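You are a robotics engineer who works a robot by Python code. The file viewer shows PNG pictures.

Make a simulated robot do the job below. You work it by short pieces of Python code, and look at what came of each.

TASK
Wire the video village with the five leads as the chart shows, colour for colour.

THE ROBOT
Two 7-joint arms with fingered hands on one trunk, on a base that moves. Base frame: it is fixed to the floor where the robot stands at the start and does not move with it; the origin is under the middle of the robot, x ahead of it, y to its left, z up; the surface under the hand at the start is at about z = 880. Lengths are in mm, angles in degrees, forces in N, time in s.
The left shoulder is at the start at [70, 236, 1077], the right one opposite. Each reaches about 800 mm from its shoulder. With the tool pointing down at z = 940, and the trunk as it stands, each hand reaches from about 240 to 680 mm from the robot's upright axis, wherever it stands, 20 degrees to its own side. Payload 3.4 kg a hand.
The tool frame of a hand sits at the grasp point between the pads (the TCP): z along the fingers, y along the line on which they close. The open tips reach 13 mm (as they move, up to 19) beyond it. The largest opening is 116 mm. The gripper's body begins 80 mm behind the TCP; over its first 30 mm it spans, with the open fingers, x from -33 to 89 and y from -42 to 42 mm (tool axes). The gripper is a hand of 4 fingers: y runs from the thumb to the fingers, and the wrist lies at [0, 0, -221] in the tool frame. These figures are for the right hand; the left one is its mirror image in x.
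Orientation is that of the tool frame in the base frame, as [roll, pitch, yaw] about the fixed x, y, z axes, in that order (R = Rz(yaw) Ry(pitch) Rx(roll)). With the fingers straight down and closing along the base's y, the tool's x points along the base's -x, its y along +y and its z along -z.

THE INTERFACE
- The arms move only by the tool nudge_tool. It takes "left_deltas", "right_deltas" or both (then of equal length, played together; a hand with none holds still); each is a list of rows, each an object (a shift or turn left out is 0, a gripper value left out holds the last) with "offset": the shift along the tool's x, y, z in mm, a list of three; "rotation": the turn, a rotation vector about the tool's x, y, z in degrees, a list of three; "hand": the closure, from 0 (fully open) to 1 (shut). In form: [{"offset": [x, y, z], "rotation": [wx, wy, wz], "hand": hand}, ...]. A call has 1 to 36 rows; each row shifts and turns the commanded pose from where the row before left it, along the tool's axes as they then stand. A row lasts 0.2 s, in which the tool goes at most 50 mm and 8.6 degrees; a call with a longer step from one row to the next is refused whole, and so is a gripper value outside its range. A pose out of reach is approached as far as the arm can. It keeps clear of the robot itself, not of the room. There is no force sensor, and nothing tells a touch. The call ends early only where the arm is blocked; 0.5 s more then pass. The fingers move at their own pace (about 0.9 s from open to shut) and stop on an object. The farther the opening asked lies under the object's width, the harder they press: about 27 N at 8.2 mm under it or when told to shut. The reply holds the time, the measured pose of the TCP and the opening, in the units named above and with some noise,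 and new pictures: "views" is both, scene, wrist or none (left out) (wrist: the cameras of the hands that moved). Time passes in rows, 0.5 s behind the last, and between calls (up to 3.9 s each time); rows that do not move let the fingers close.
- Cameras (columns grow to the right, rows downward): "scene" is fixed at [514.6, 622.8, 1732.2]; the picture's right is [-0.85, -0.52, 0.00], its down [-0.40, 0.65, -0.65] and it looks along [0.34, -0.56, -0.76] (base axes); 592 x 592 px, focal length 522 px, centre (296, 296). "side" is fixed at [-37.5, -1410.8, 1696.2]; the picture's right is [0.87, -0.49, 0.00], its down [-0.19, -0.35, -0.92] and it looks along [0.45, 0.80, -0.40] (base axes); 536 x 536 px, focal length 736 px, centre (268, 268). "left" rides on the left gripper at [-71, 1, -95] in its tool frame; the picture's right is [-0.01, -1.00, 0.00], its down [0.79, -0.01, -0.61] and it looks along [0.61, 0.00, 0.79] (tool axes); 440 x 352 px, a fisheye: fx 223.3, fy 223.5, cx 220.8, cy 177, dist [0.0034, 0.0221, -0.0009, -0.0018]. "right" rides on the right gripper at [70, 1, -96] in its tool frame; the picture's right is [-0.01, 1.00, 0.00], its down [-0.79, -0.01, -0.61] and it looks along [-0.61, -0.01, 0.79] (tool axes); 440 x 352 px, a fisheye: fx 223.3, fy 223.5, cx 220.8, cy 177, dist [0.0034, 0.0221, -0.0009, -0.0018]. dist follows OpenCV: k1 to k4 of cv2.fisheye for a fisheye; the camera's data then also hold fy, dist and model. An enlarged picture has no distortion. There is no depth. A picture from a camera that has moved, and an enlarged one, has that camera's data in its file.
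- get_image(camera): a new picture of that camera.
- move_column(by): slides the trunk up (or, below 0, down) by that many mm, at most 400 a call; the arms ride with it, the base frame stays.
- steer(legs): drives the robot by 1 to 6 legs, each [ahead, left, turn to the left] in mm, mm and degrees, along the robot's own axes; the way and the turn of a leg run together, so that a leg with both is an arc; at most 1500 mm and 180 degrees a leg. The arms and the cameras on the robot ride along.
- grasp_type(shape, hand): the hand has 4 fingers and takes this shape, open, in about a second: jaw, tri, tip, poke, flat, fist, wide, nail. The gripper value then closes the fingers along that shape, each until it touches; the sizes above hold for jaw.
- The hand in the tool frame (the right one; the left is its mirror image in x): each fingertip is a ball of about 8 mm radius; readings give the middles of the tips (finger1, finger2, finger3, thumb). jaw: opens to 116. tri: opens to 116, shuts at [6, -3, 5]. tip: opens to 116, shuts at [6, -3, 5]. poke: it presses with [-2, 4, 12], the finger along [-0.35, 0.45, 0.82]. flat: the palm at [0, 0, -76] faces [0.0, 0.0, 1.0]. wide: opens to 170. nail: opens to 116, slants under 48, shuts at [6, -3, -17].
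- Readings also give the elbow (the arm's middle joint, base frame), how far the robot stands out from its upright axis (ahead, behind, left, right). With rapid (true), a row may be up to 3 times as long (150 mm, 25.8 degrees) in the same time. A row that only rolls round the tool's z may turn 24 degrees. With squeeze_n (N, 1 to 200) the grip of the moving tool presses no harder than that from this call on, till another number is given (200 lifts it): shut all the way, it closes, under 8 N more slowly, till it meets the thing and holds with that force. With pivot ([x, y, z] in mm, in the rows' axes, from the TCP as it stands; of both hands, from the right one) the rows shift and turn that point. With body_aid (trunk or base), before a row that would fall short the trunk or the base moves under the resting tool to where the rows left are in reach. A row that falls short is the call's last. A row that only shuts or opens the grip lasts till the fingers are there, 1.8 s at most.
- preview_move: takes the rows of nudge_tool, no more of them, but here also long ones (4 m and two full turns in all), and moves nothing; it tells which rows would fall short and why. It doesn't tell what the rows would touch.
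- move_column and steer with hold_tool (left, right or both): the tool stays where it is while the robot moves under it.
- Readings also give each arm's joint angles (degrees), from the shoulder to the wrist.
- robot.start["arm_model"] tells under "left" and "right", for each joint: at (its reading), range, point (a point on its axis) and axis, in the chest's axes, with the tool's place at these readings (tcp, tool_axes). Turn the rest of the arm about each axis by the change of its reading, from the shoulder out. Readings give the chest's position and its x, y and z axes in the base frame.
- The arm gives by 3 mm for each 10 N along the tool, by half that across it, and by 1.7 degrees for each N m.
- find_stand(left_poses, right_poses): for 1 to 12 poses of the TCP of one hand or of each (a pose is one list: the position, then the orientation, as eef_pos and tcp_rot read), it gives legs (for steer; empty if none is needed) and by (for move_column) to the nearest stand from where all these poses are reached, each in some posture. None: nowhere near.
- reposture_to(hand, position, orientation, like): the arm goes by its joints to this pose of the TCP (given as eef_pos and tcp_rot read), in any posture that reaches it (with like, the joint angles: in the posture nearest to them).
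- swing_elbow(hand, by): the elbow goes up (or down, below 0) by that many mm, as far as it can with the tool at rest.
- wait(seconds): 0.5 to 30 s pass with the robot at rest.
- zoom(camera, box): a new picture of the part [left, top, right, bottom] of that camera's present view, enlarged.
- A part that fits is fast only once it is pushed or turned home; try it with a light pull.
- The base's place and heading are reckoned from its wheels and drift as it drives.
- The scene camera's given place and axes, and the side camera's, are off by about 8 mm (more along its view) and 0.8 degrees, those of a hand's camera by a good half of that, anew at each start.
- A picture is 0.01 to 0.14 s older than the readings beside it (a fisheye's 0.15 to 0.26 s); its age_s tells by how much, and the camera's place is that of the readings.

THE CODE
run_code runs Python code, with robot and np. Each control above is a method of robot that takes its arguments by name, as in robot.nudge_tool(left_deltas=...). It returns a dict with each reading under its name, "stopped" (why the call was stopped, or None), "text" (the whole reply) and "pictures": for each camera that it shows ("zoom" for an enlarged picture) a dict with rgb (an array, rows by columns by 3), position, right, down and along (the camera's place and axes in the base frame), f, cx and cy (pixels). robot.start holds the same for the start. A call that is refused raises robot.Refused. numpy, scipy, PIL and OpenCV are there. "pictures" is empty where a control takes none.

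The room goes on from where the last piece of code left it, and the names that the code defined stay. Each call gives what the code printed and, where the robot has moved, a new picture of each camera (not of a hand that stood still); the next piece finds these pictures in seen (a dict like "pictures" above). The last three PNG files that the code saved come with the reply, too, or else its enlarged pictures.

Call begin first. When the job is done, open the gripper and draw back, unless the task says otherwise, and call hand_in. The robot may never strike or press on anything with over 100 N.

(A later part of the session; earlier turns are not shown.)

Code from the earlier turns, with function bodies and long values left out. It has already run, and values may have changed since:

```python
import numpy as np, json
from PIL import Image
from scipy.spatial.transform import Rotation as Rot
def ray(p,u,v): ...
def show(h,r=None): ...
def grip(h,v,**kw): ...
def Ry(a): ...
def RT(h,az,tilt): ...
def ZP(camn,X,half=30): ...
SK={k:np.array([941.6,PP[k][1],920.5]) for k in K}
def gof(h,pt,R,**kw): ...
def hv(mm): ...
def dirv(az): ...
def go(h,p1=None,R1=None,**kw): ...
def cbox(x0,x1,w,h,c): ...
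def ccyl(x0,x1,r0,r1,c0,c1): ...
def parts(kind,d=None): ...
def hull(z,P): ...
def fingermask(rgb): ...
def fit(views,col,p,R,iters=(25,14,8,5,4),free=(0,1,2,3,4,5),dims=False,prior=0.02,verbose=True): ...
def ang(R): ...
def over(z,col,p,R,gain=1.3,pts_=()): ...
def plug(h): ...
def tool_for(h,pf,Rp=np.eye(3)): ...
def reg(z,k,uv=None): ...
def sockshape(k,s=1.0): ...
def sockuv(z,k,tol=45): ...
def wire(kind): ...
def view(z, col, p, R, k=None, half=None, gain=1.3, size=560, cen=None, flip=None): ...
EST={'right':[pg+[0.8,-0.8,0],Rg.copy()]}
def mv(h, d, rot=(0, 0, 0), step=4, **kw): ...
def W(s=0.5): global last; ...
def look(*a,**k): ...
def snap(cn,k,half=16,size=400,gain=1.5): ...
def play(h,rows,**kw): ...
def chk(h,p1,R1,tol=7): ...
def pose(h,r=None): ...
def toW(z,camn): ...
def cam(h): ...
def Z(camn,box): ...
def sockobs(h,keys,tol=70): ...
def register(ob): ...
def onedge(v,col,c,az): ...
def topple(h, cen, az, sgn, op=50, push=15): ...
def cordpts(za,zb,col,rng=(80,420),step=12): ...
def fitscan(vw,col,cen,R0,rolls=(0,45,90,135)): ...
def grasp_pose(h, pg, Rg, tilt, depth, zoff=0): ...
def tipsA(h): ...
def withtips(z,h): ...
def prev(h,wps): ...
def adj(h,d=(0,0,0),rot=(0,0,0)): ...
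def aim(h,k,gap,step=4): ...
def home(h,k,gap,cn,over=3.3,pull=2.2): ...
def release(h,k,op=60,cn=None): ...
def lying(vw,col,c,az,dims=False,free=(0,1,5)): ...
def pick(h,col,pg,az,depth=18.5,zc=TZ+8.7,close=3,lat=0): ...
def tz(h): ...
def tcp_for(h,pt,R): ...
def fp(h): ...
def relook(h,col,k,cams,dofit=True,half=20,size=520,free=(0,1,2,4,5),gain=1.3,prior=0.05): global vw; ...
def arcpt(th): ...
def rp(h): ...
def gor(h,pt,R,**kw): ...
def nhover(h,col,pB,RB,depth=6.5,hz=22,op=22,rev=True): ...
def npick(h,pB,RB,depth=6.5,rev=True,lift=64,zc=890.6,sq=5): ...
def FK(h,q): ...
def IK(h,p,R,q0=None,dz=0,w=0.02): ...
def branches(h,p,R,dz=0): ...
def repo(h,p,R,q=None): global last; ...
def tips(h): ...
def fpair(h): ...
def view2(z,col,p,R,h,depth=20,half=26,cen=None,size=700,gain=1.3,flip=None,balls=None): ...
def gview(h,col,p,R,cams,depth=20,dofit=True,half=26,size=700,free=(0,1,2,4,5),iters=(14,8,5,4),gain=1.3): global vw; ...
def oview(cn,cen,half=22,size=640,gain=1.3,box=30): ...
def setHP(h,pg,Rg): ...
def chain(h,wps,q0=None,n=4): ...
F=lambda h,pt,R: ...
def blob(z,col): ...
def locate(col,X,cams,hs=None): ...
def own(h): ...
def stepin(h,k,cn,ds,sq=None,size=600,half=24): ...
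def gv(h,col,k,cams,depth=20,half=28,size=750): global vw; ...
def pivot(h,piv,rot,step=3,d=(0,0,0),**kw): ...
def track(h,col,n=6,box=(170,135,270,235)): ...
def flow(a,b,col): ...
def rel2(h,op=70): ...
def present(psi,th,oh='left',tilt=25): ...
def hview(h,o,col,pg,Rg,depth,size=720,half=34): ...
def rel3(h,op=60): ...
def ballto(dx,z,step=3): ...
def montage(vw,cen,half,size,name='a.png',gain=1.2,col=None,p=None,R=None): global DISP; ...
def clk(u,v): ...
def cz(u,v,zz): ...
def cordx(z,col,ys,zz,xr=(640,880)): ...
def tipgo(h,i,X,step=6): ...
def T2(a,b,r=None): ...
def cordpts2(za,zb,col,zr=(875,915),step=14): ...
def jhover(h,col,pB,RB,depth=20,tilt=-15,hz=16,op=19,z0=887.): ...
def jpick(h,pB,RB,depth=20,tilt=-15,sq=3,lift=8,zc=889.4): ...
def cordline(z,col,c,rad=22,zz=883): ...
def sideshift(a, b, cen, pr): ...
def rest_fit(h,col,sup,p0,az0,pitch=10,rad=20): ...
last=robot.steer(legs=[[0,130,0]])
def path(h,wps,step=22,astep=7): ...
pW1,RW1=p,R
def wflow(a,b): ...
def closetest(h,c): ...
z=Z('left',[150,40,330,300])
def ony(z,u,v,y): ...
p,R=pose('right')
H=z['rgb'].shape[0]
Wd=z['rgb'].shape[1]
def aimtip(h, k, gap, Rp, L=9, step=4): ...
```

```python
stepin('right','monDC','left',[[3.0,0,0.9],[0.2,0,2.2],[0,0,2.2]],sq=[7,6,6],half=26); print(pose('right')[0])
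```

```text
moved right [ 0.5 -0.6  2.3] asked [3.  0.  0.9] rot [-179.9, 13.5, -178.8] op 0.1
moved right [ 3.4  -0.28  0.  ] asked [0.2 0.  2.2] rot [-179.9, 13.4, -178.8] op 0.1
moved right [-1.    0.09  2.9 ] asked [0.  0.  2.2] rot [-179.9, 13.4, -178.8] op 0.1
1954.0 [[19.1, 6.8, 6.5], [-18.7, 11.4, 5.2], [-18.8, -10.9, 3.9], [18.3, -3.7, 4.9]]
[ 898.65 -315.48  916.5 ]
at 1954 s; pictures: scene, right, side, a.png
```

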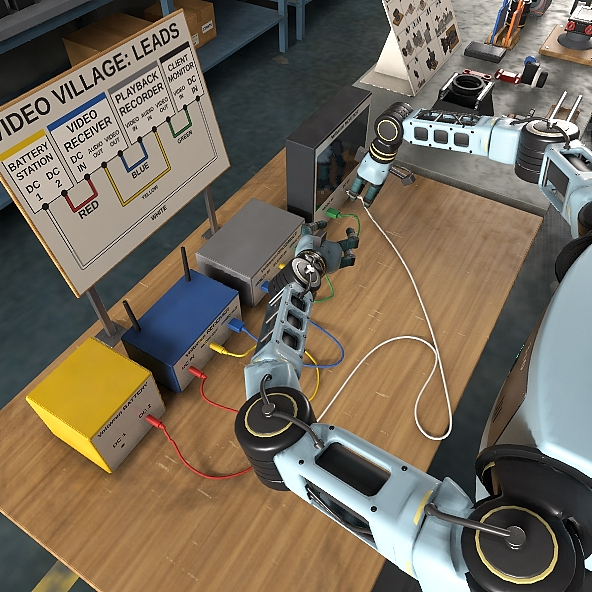

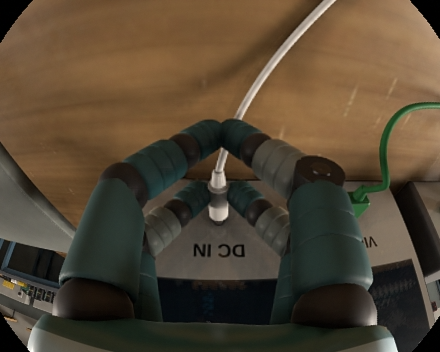

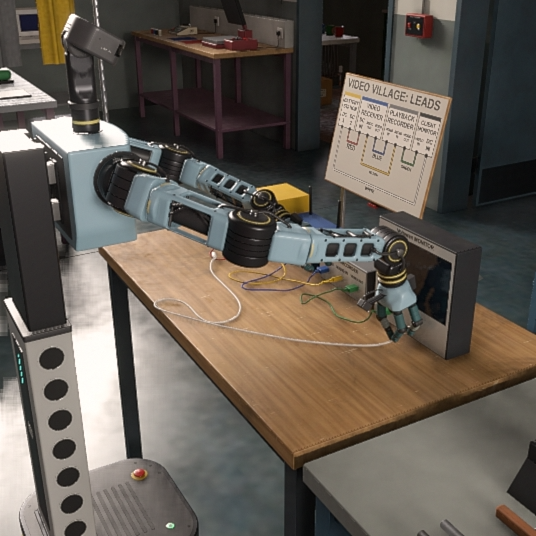

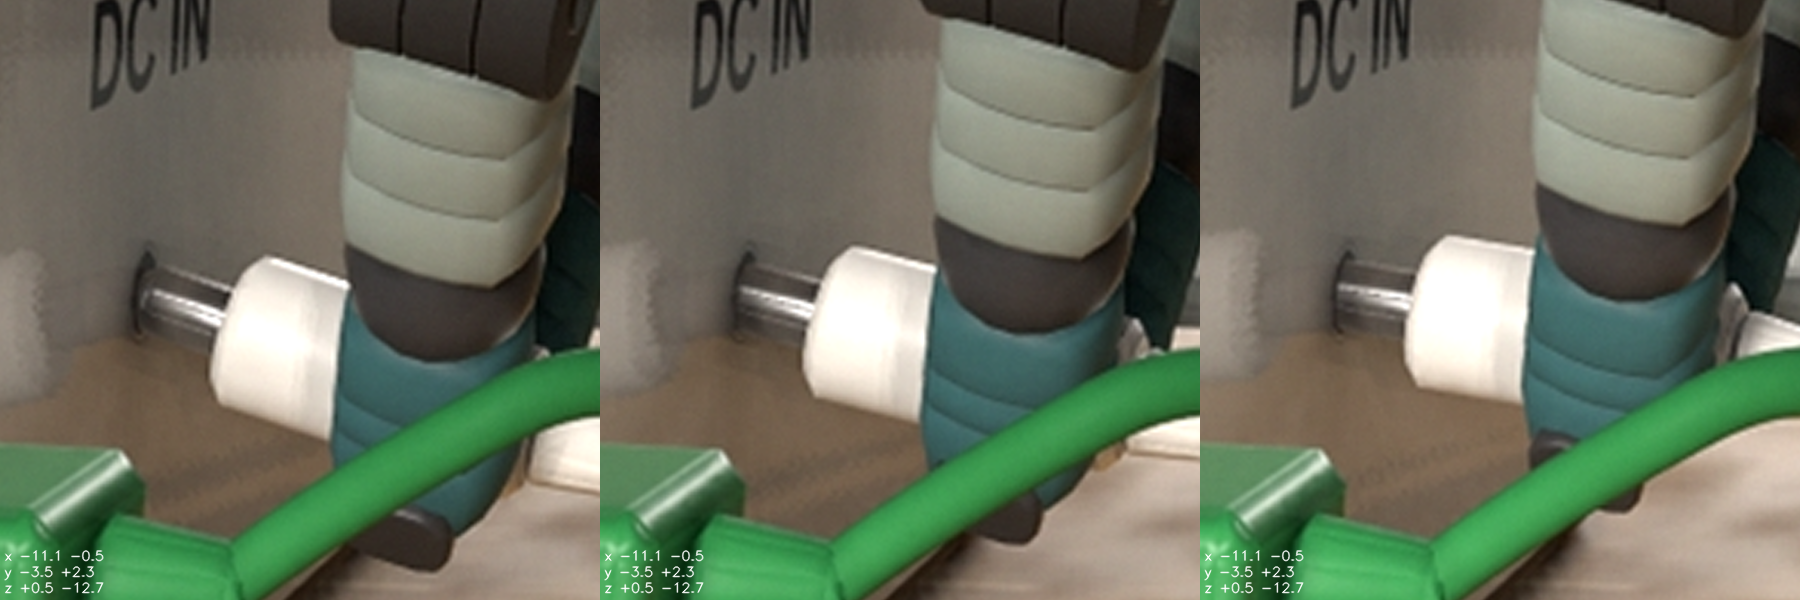

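```python
stepin('right','monDC','left',[[0.2,0,2.5],[2.0,0,0]],sq=[6,18],half=26); print(pose('right')[0])
im=np.array(Image.open('a.png')); Image.fromarray(np.hstack([im,oview('right',SK['monDC']-[14,0,0],26,600,box=45)])).save('a.png')
```

```text
moved right [0.5 0.6 4. ] asked [0.2 0.  2.5] rot [-179.9, 13.4, -178.8] op 0.1
moved right [ 0.41 -1.8   0.  ] asked [2. 0. 0.] rot [-180.0, 13.2, -178.8] op 0.1
1957.2 [[18.3, 6.2, 4.5], [-18.5, 11.7, 3.7], [-18.5, -10.1, 3.7], [18.8, -2.9, 3.9]]
[ 900.45 -315.17  919.6 ]
at 1960 s; pictures: scene, right, side, a.png
```

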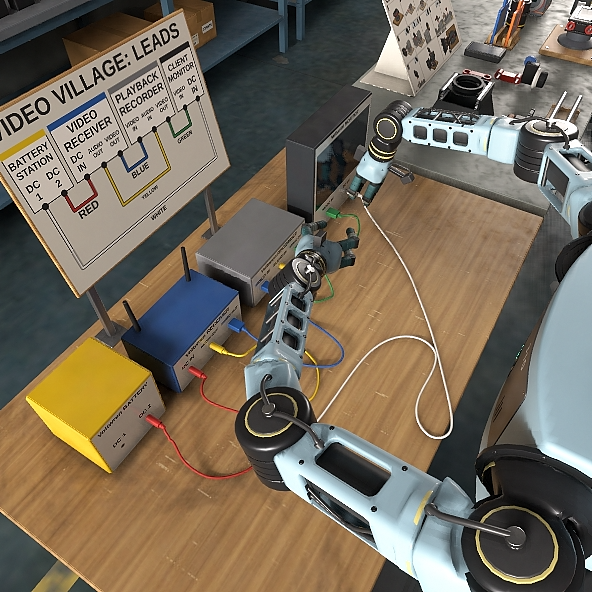

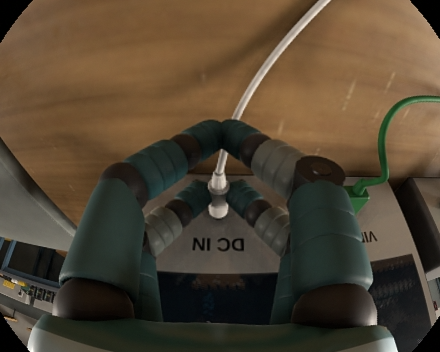

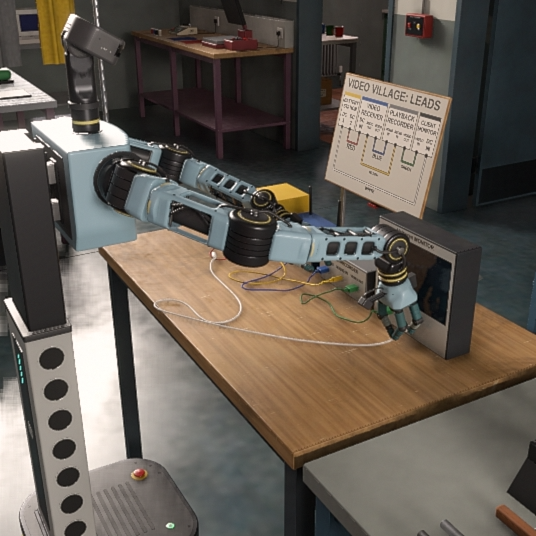

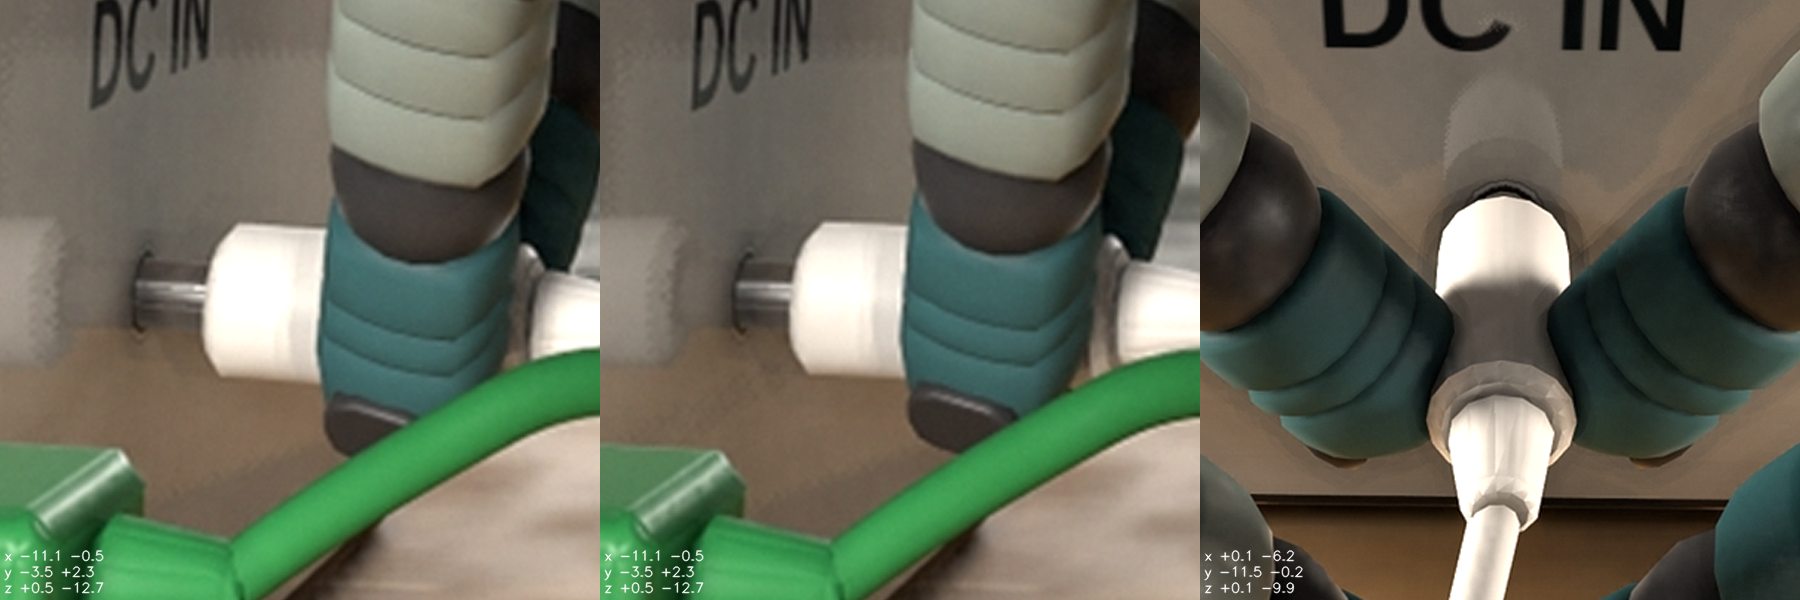

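```python
stepin('right','monDC','left',[[2.5,0,0],[2.5,0,0],[2.2,0,0]],sq=[24,24,24],half=26); print(pose('right')[0])
```

```text
moved right [-0.   0.4  1.1] asked [2.5 0.  0. ] rot [-179.9, 13.3, -178.8] op 0.1
moved right [ 2.11 -0.99 -1.  ] asked [2.5 0.  0. ] rot [-179.9, 13.2, -178.8] op 0.1
moved right [2.   0.61 0.2 ] asked [2.2 0.  0. ] rot [-179.9, 13.2, -178.8] op 0.1
1969.8 [[19.3, 7.3, 5.5], [-18.5, 11.7, 3.7], [-18.5, -10.1, 3.7], [18.8, -2.9, 3.9]]
[ 904.65 -315.15  920.  ]
at 1970 s; pictures: scene, right, side, a.png
```

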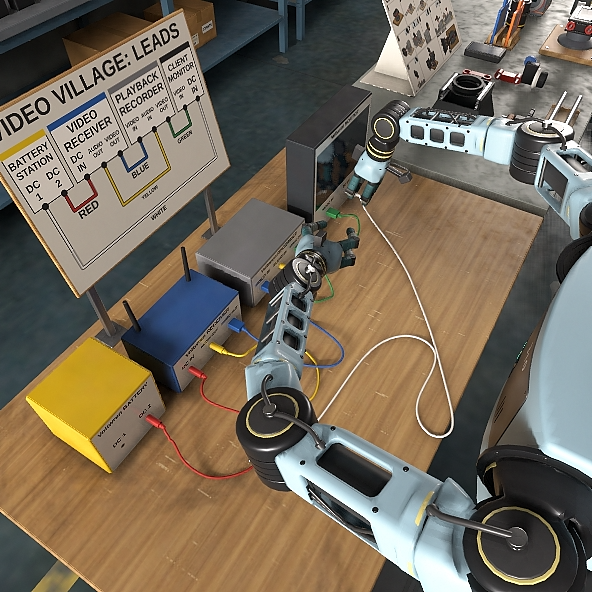

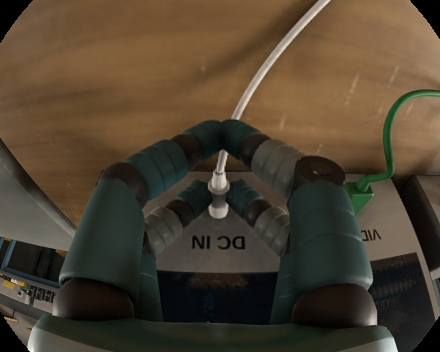

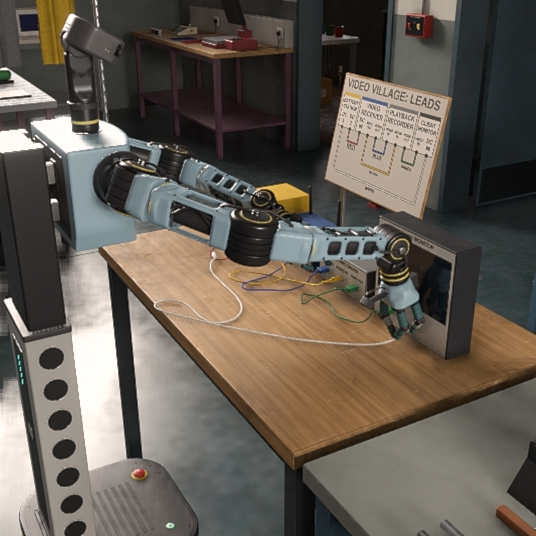

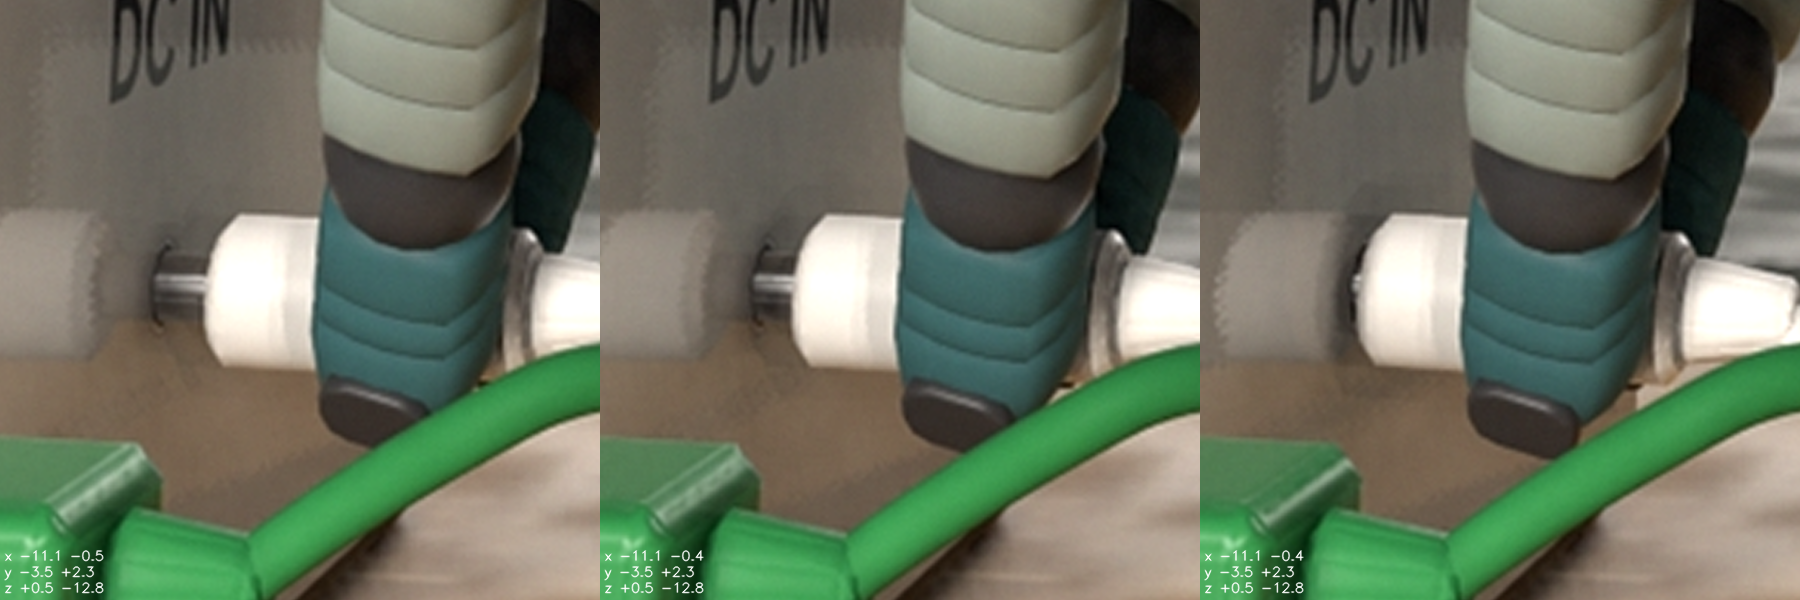

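```python
stepin('right','monDC','left',[[2.0,0,0],[1.8,0,0]],sq=[25,25],half=22,size=700); print(pose('right')[0])
```

```text
moved right [ 2.4  -0.19 -0.5 ] asked [2. 0. 0.] rot [-179.9, 13.2, -178.8] op 0.1
moved right [0.4 0.1 0.3] asked [1.8 0.  0. ] rot [-179.9, 13.3, -178.9] op 0.1
1972.7 [[19.3, 7.3, 5.5], [-18.5, 11.7, 3.7], [-18.5, -10.1, 3.7], [18.8, -2.9, 3.9]]
[ 907.45 -315.23  919.9 ]
at 1973 s; pictures: scene, side, a.png
```

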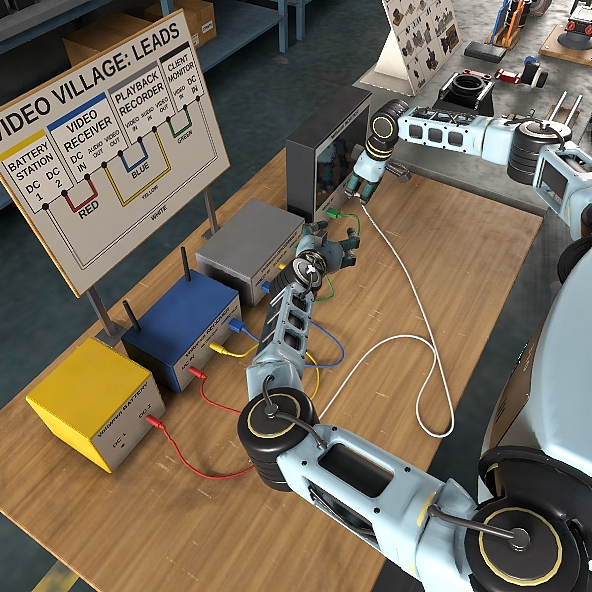

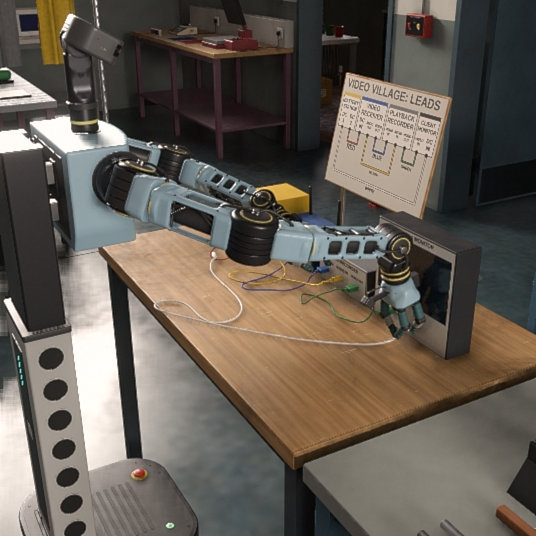

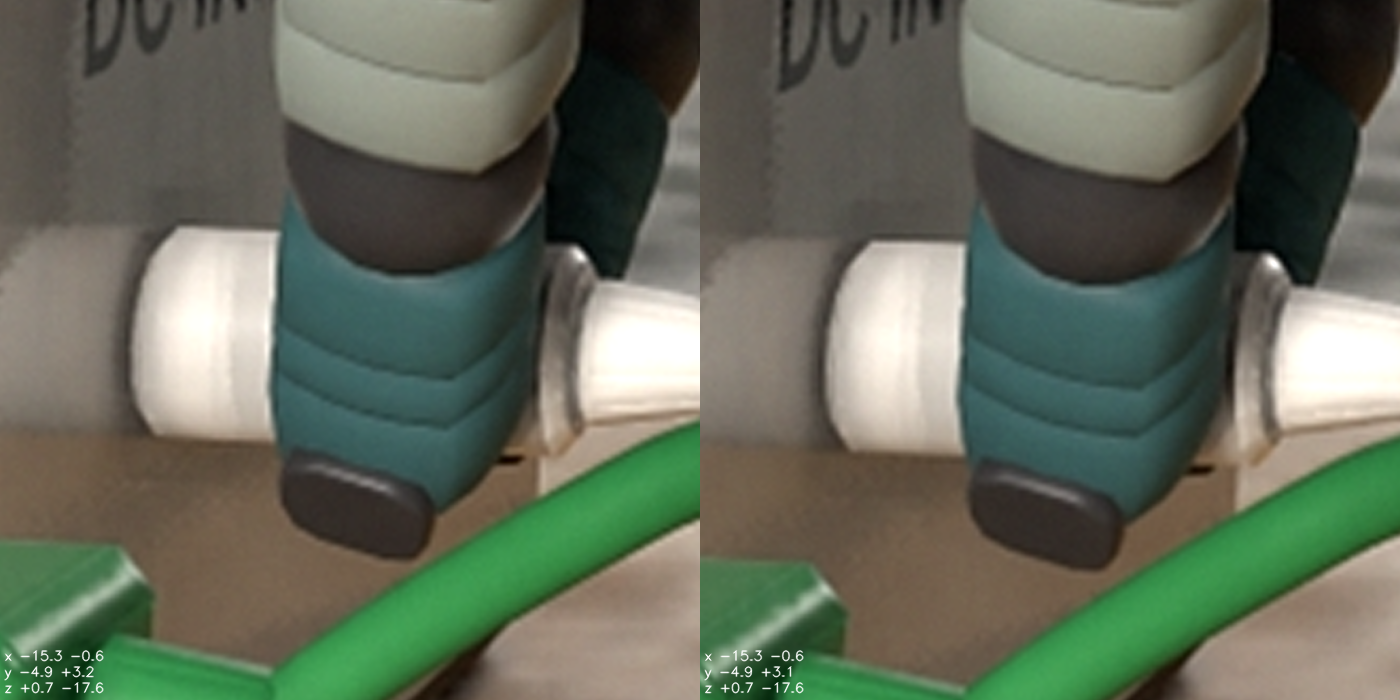

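```python
stepin('right','monDC','left',[[-5.5,0,0],[-2.2,0,0],[2.6,0,0]],sq=[24,24,24],half=22,size=600); print(pose('right')[0])
```

```text
moved right [-0.9   0.29 -0.2 ] asked [-5.5  0.   0. ] rot [-179.9, 13.4, -178.8] op 0.1
moved right [-0.3  0.2 -0.2] asked [-2.2  0.   0. ] rot [-180.0, 13.5, -178.8] op 0.1
moved right [0.4 0.  0.2] asked [2.6 0.  0. ] rot [180.0, 13.4, -179.0] op 0.1
1977.3 [[19.3, 7.7, 6.2], [-18.5, 11.7, 3.7], [-18.5, -10.1, 3.7], [18.8, -2.9, 3.9]]
[ 906.55 -314.03  921.6 ]
at 1977 s; pictures: scene, side, a.png
```

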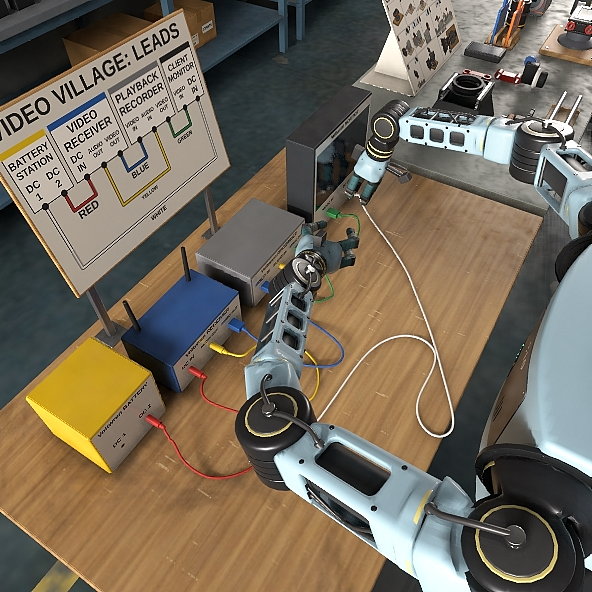

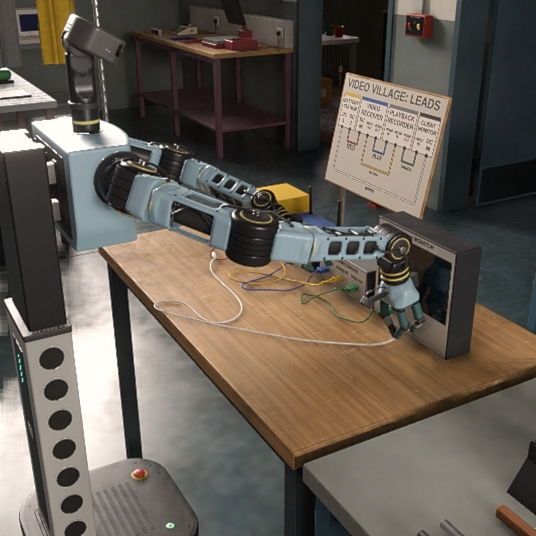

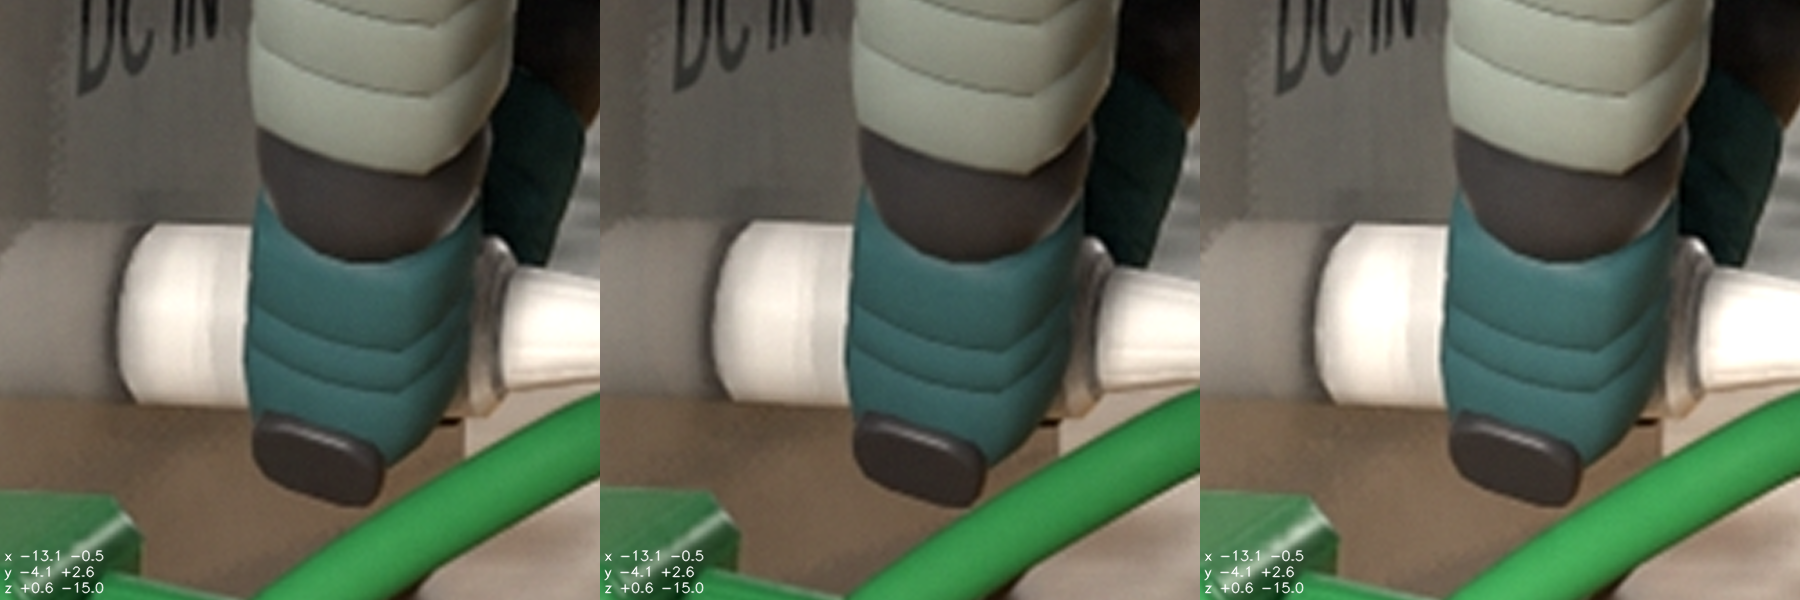

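```python
rel3('right',op=46)
cen=SK['monDC']-[14,0,0]
ims=[oview('left',cen,26,600),oview('right',cen,30,600,box=40)]
go('right',[780,-300,1030],RT('right',0,8))
path('left',[(np.array([810,150,1050.]),RT('left',-86,66)),(np.array([770,480,1060.]),RT('left',-90,45))],step=35); W(0.6)
ims.append(oview('scene',np.array([750,330,888.]),45,600,box=30))
Image.fromarray(np.hstack(ims)).save('a.png'); show('left'); show('right')
```

```text
moved right [-6.39 -1.54 21.  ] asked [-6.  0. 22.] rot [180.0, 13.7, -178.8] op 45.3
moved right [-26.41   2.14  50.2 ] asked [-25.   0.  50.] rot [-179.9, 13.7, -178.9] op 45.3
left [773.4, 482.8, 1058.7] [-179.8, -44.9, -90.6] op 39.8 J [78.1, 80.7, -81.5, 97.2, -48.0, 76.8, 8.8] elb [471.1, 692.7, 1232.4] stop None
right [776.3, -298.1, 1031.8] [179.9, 8.4, 179.7] op 45.3 J [69.9, 89.4, -68.6, 98.0, 88.6, -83.0, -80.6] elb [438.2, -314.3, 1244.3] stop None
at 1991 s; pictures: scene, right, left, side, a.png
```

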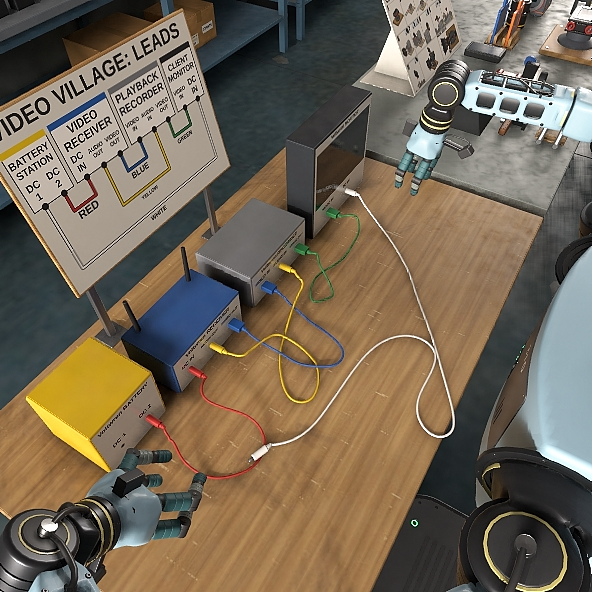

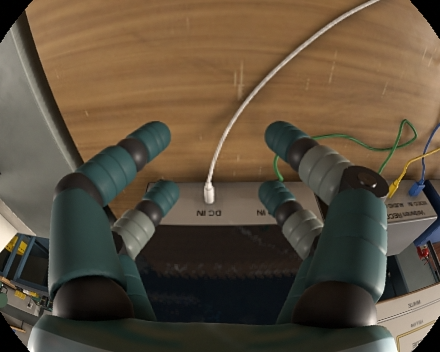

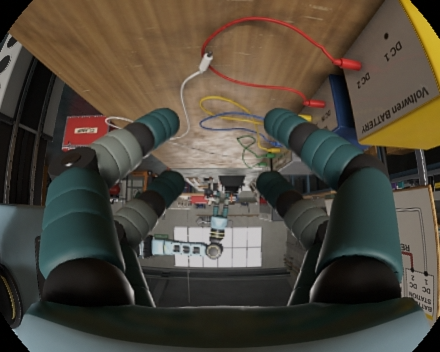

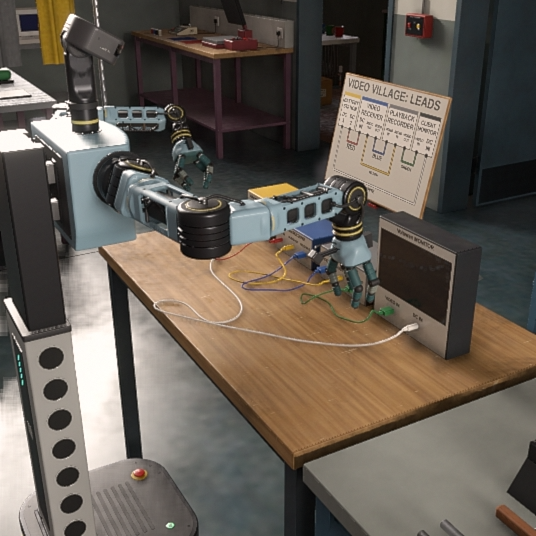

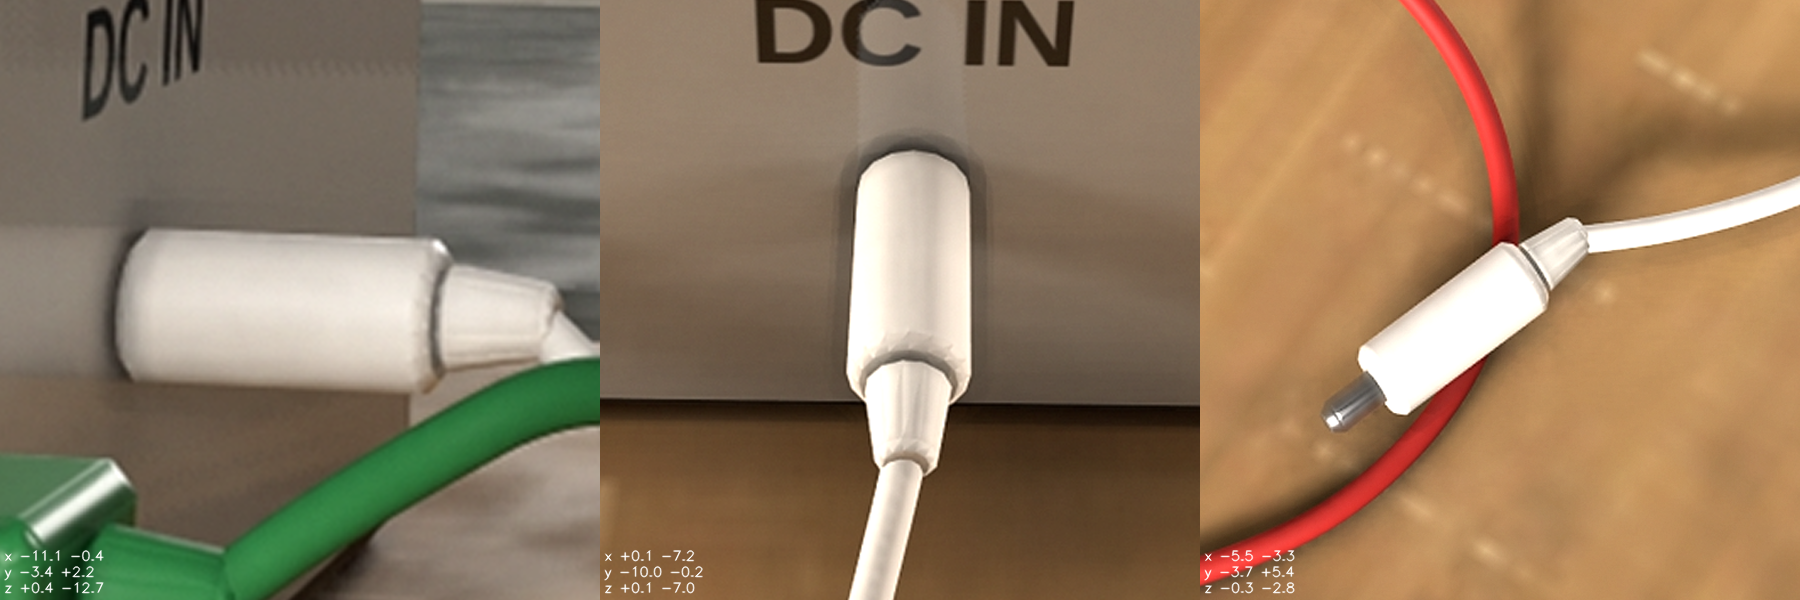

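```python
pL,RL=np.array([700,420,1130.]),RT('left',30,0)
out=branches('left',pL,RL)
for s_,e_,m_ in out:
    print('--',np.round(s_)); chain('left',[F('left',[749,330,950],RT('left',68,-3)),F('left',[749,330,891],RT('left',68,-3)),F('left',[820,430,940],RT('left',25,3)),F('left',[920,455,921],RT('left',0,7))],q0=s_)
print('right observer, present branch')
chain('right',[(np.array([760,0,1060.]),RT('right',40,10)),(np.array([820,200,1040.]),RT('right',75,50)),(np.array([858,325,1000.]),RT('right',82,70))])
print('camera on top'); chain('right',[(np.array([760,0,1060.]),RT('right',-60,-10)),(np.array([820,200,1020.]),RT('right',-95,-50)),(np.array([858,335,965.]),RT('right',-98,-78))])
outr=branches('right',np.array([780,100,1120.]),RT('right',70,50))
for s_,e_,m_ in outr:
    print('--',np.round(s_)); chain('right',[(np.array([820,200,1040.]),RT('right',75,60)),(np.array([858,325,1000.]),RT('right',82,70))],q0=s_)
```

```text
left [ 153.   56. -138.  125.  -60.   81.  172.] margin 0 elbow [ 495.  643. 1385.]
left [ 124.   65. -105.  125.  110.  -95.   -1.] margin 19 elbow [ 520.  663. 1317.]
left [-25. 125.  40. 125. 121. -80.  -9.] margin 19 elbow [ 493.  640. 1391.]
left [-15. 135.  27. 125. -50.  70. 164.] margin 8 elbow [ 476.  609. 1436.]
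-- [ 153.   56. -138.  125.  -60.   81.  172.]
[742. 313. 955.] [ 119.   24. -147.   95.  -33.   50.  172.] err 91.9 margin 0 elb [ 635.  527. 1350.]
[742. 313. 896.] [ 110.   24. -147.   91.  -36.   44.  172.] err 91.4 margin 0 elb [ 650.  525. 1308.]
[803. 422. 943.] [ 117.   41. -139.  105.  -79.   56.  166.] err 64.3 margin 0 elb [ 604.  594. 1326.]
[901. 455. 923.] [  95.   41. -116.   79.  -86.   63.  126.] err 0.0 margin 15 elb [ 622.  590. 1251.]
-- [ 124.   65. -105.  125.  110.  -95.   -1.]
[742. 313. 955.] [  98.   41. -111.  113.   91.  -71.   48.] err 0.0 margin 19 elb [ 623.  588. 1265.]
[742. 313. 896.] [  87.   40. -109.  109.   82.  -68.   48.] err 0.0 margin 31 elb [ 626.  583. 1222.]
[803. 422. 943.] [  91.   53. -105.  105.   84.  -75.  -13.] err 0.0 margin 35 elb [ 587.  629. 1240.]
[901. 455. 923.] [  85.   44. -101.   79.   85.  -70.  -54.] err 0.0 margin 41 elb [ 615.  597. 1220.]
-- [-25. 125.  40. 125. 121. -80.  -9.]
[742. 313. 955.] [-65. 147.  50. 113. 103. -57.  46.] err 0.1 margin 0 elb [ 627.  559. 1330.]
[742. 313. 896.] [-66. 147.  41. 115.  98. -44.  47.] err 25.2 margin 0 elb [ 628.  561. 1323.]
[803. 422. 943.] [-62. 140.  39. 105. 103. -55. -14.] err 10.4 margin 0 elb [ 604.  591. 1331.]
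[901. 455. 923.] [-66. 147.  33.  84. 116. -45. -57.] err 14.1 margin 0 elb [ 627.  564. 1320.]
-- [-15. 135.  27. 125. -50.  70. 164.]
[742. 313. 955.] [-49. 147.  22. 113. -32.  34. 172.] err 87.9 margin 0 elb [ 595.  568. 1379.]
[742. 313. 896.] [-61. 147.  24. 107. -37.  30. 172.] err 89.3 margin 0 elb [ 620.  567. 1335.]
[803. 422. 943.] [-59. 143.  34. 105. -74.  51. 165.] err 67.2 margin 0 elb [ 607.  580. 1344.]
[901. 455. 923.] [-66. 147.  33.  84. -64.  45. 123.] err 14.1 margin 0 elb [ 627.  564. 1320.]
right observer, present branch
[ 760.    0. 1060.] [ 79.  62. -71. 123.  87. -91. -69.] err 0.0 margin 21 elb [ 562. -273. 1224.]
[ 820.  200. 1040.] [  63.   44.  -70.  109.   86.  -48. -109.] err 0.0 margin 21 elb [ 606. -215. 1156.]
[ 858.  325. 1000.] [  49.   17.  -62.   79.  101.  -39. -147.] err 0.1 margin 25 elb [ 619. -102. 1078.]
camera on top
[ 760.    0. 1060.] [ 82.  57. -75. 111.  98. -95.  25.] err 0.0 margin 18 elb [ 581. -260. 1229.]
[ 820.  200. 1020.] [ 64.  42. -73. 101. 100. -50.  51.] err 0.0 margin 30 elb [ 614. -206. 1157.]
[858. 335. 965.] [ 41.  12. -57.  69. 114. -38.  10.] err 0.1 margin 35 elb [ 599.  -78. 1050.]
right [ 81.  70. -77. 126. -75.  47.  71.] margin 18 elbow [ 529. -293. 1233.]
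right [  64.   68.  -59.  126.  100.  -53. -108.] margin 18 elbow [ 530. -289. 1204.]
-- [ 81.  70. -77. 126. -75.  47.  71.]
[ 820.  200. 1040.] [ 68.  50. -82. 110. -80.  30.  60.] err 0.0 margin 21 elb [ 596. -234. 1175.]
[ 858.  325. 1000.] [ 56.  20. -72.  79. -67.  32.  30.] err 0.0 margin 41 elb [ 634. -113. 1103.]
-- [  64.   68.  -59.  126.  100.  -53. -108.]
[ 820.  200. 1040.] [  55.   47.  -66.  110.   92.  -39. -119.] err 0.0 margin 21 elb [ 585. -227. 1137.]
[ 858.  325. 1000.] [  49.   18.  -62.   79.  101.  -38. -147.] err 0.1 margin 25 elb [ 620. -102. 1079.]
at 1991 s; pictures: none, as the robot has not moved
```

```python
go('left',[730,480,1130],RT('left',-70,35))
q,e,m=IK('left',np.array([730,450,1120.]),RT('left',10,20),[95,65,-95,118,100,-80,-20],w=0.02); print(np.round(q),e,m)
try:
    repo('left',[730,450,1120],RT('left',10,20),q)
except robot.Refused as ex: print('refused',ex)
print(last['stopped'])
```

```text
[110.  76. -91. 136.  88. -92. -21.] 0.03391684955504606 7.652136160802911
left [730.4, 449.5, 1120.0] [180.0, -20.0, 9.3] op 40.2 J [107.4, 76.4, -88.4, 137.2, 87.5, -92.5, -20.7] elb [488.2, 689.8, 1271.1] stop None
None
at 1996 s; pictures: scene, left, side
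```

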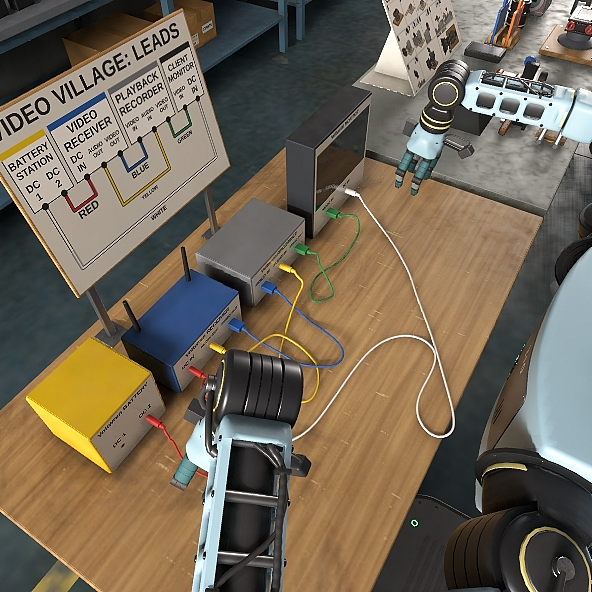

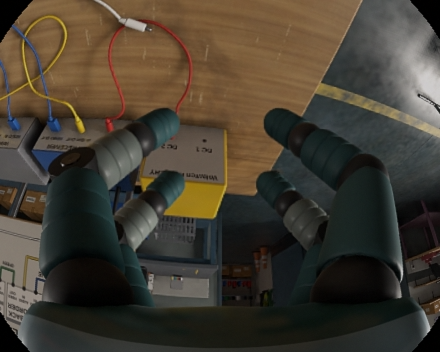

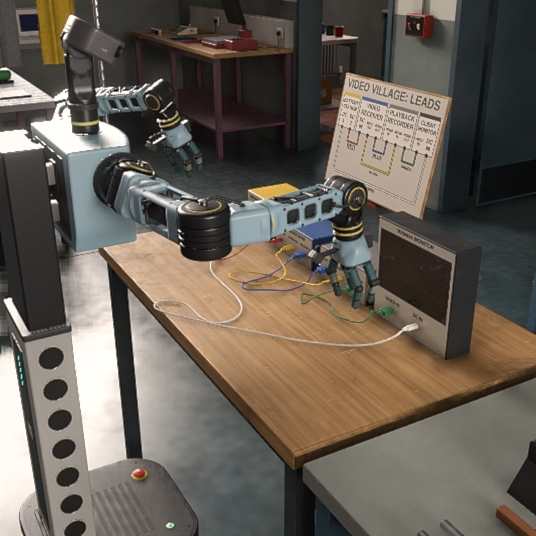

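```python
wr=[(np.array([760,-120,1060.]),RT('right',30,10)),(np.array([790,30,1050.]),RT('right',70,35)),(np.array([810,120,1020.]),RT('right',95,60))]
q=chain('right',wr); path('right',wr,step=35)
gof('left',[750,370,1020],RT('left',45,3)); grip('left',hv(25),squeeze_n=200); gof('left',[749,330,940],RT('left',68,-3)); gof('left',[749,330,908],RT('left',68,-3),step=10)
p,R,sd,za=rest_fit('left','white','red',pW1,68.6,rad=14)
c=p-20*R[:,0]
Image.fromarray(np.hstack([view2(za,'white',p,R,'left',20,36,size=700),oview('right',c,40,700,box=30)])).save('a.png'); show('left')
```

```text
[ 760. -120. 1060.] [ 73.  81. -65. 121.  90. -89. -80.] err 0.0 margin 23 elb [ 480. -312. 1233.]
[ 790.   30. 1050.] [  66.   70.  -65.  119.   98.  -63. -115.] err 0.0 margin 21 elb [ 522. -294. 1205.]
[ 810.  120. 1020.] [  49.   48.  -55.   94.  118.  -65. -159.] err 0.0 margin 13 elb [ 569. -234. 1123.]
white front [757.83 352.75 886.28] az 69.7 pitch(up) -10.0 roll 0.2 n [93] rms 0.13 
support depth 20.3, crossing angle 40 fp [749.62 330.73 907.85]
left [742.7, 314.4, 913.4] [-179.9, 3.2, 67.6] op 25.5 J [80.4, 42.5, -100.0, 111.1, 79.3, -74.9, 47.5] elb [618.8, 594.5, 1211.3] stop None
at 2008 s; pictures: scene, right, left, side, a.png
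```

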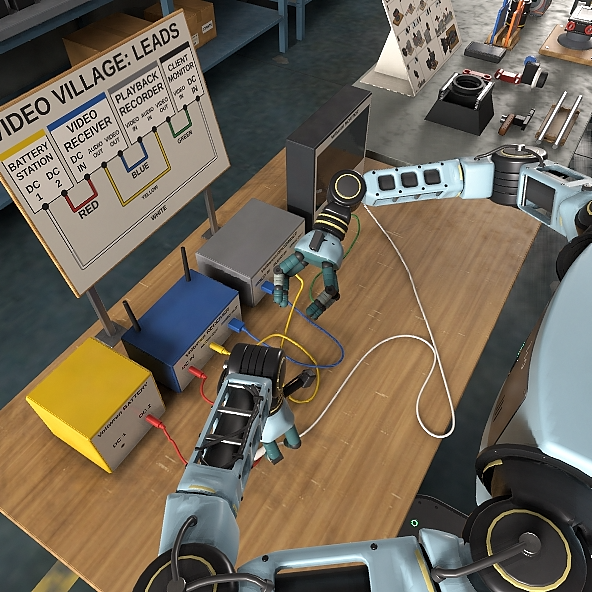

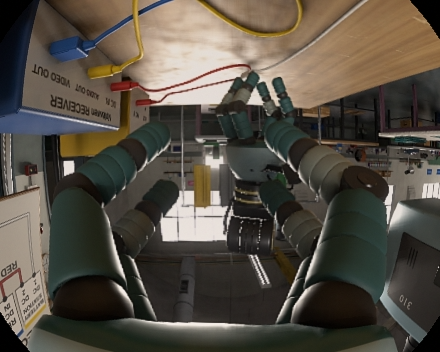

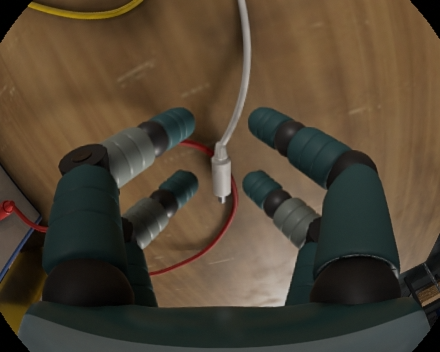

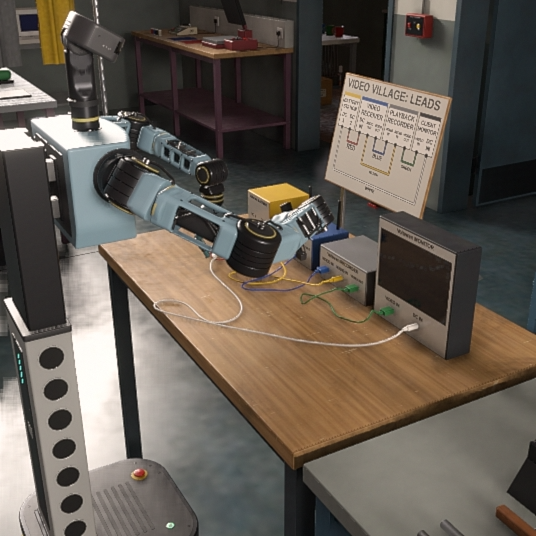

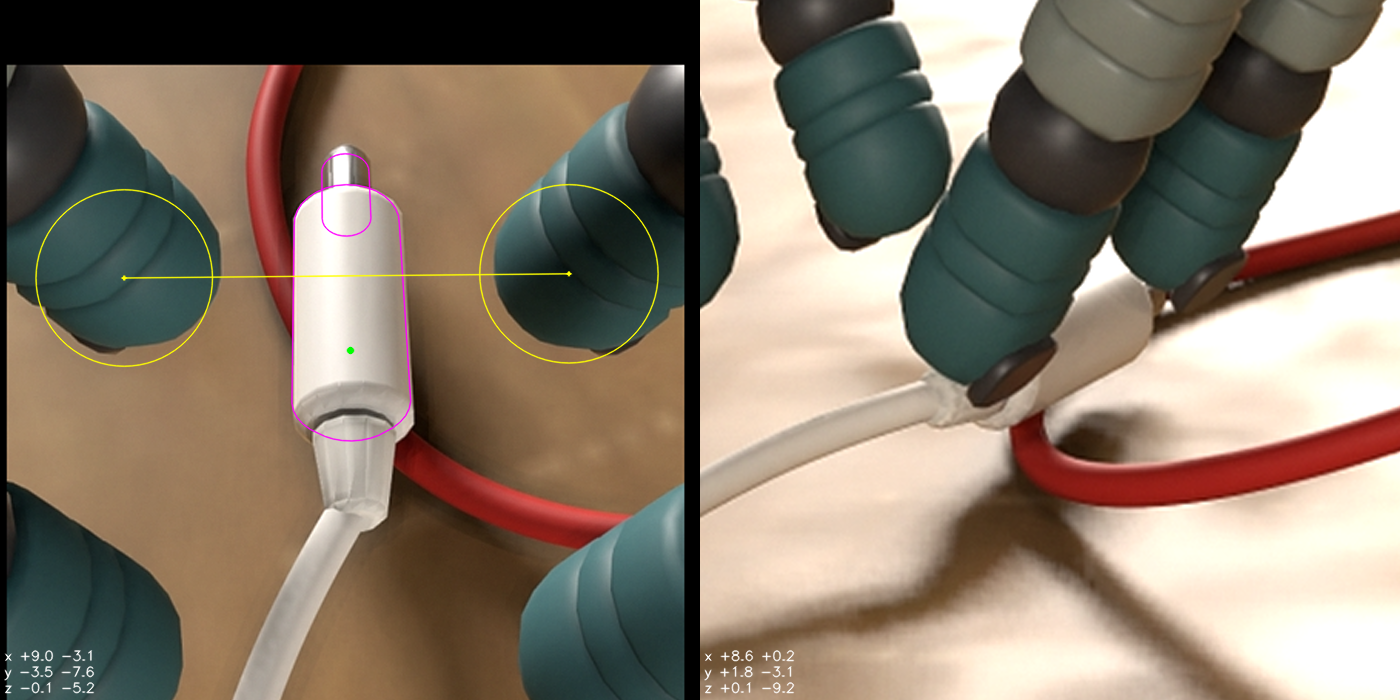

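```python
a=dirv(69.5); l=dirv(159.5); EST.pop('left',None)
gof('left',fp('left')+0.4*l+0.6*a+[0,0,-9],RT('left',69,-2.5),step=4); W(0.5); print(fp('left'))
mv('left',[0,0,889.8-fp('left')[2]],step=2); W(0.6); print(fp('left'),rp('left'))
c=p-21*R[:,0]; za=ZP('left',c,52)
Image.fromarray(np.hstack([view2(za,'white',p,R,'left',21,32,size=700),oview('right',c,36,700,box=28)])).save('a.png')
```

```text
[749.76 330.35 899.04]
moved left [-0.2 -0.7 -9.1] asked [ 0.    0.   -9.24] rot [179.8, 2.7, 68.4] op 25.5
[749.66 329.65 889.81] [735.85 294.29 891.6 ]
at 2011 s; pictures: scene, left, side, a.png
```

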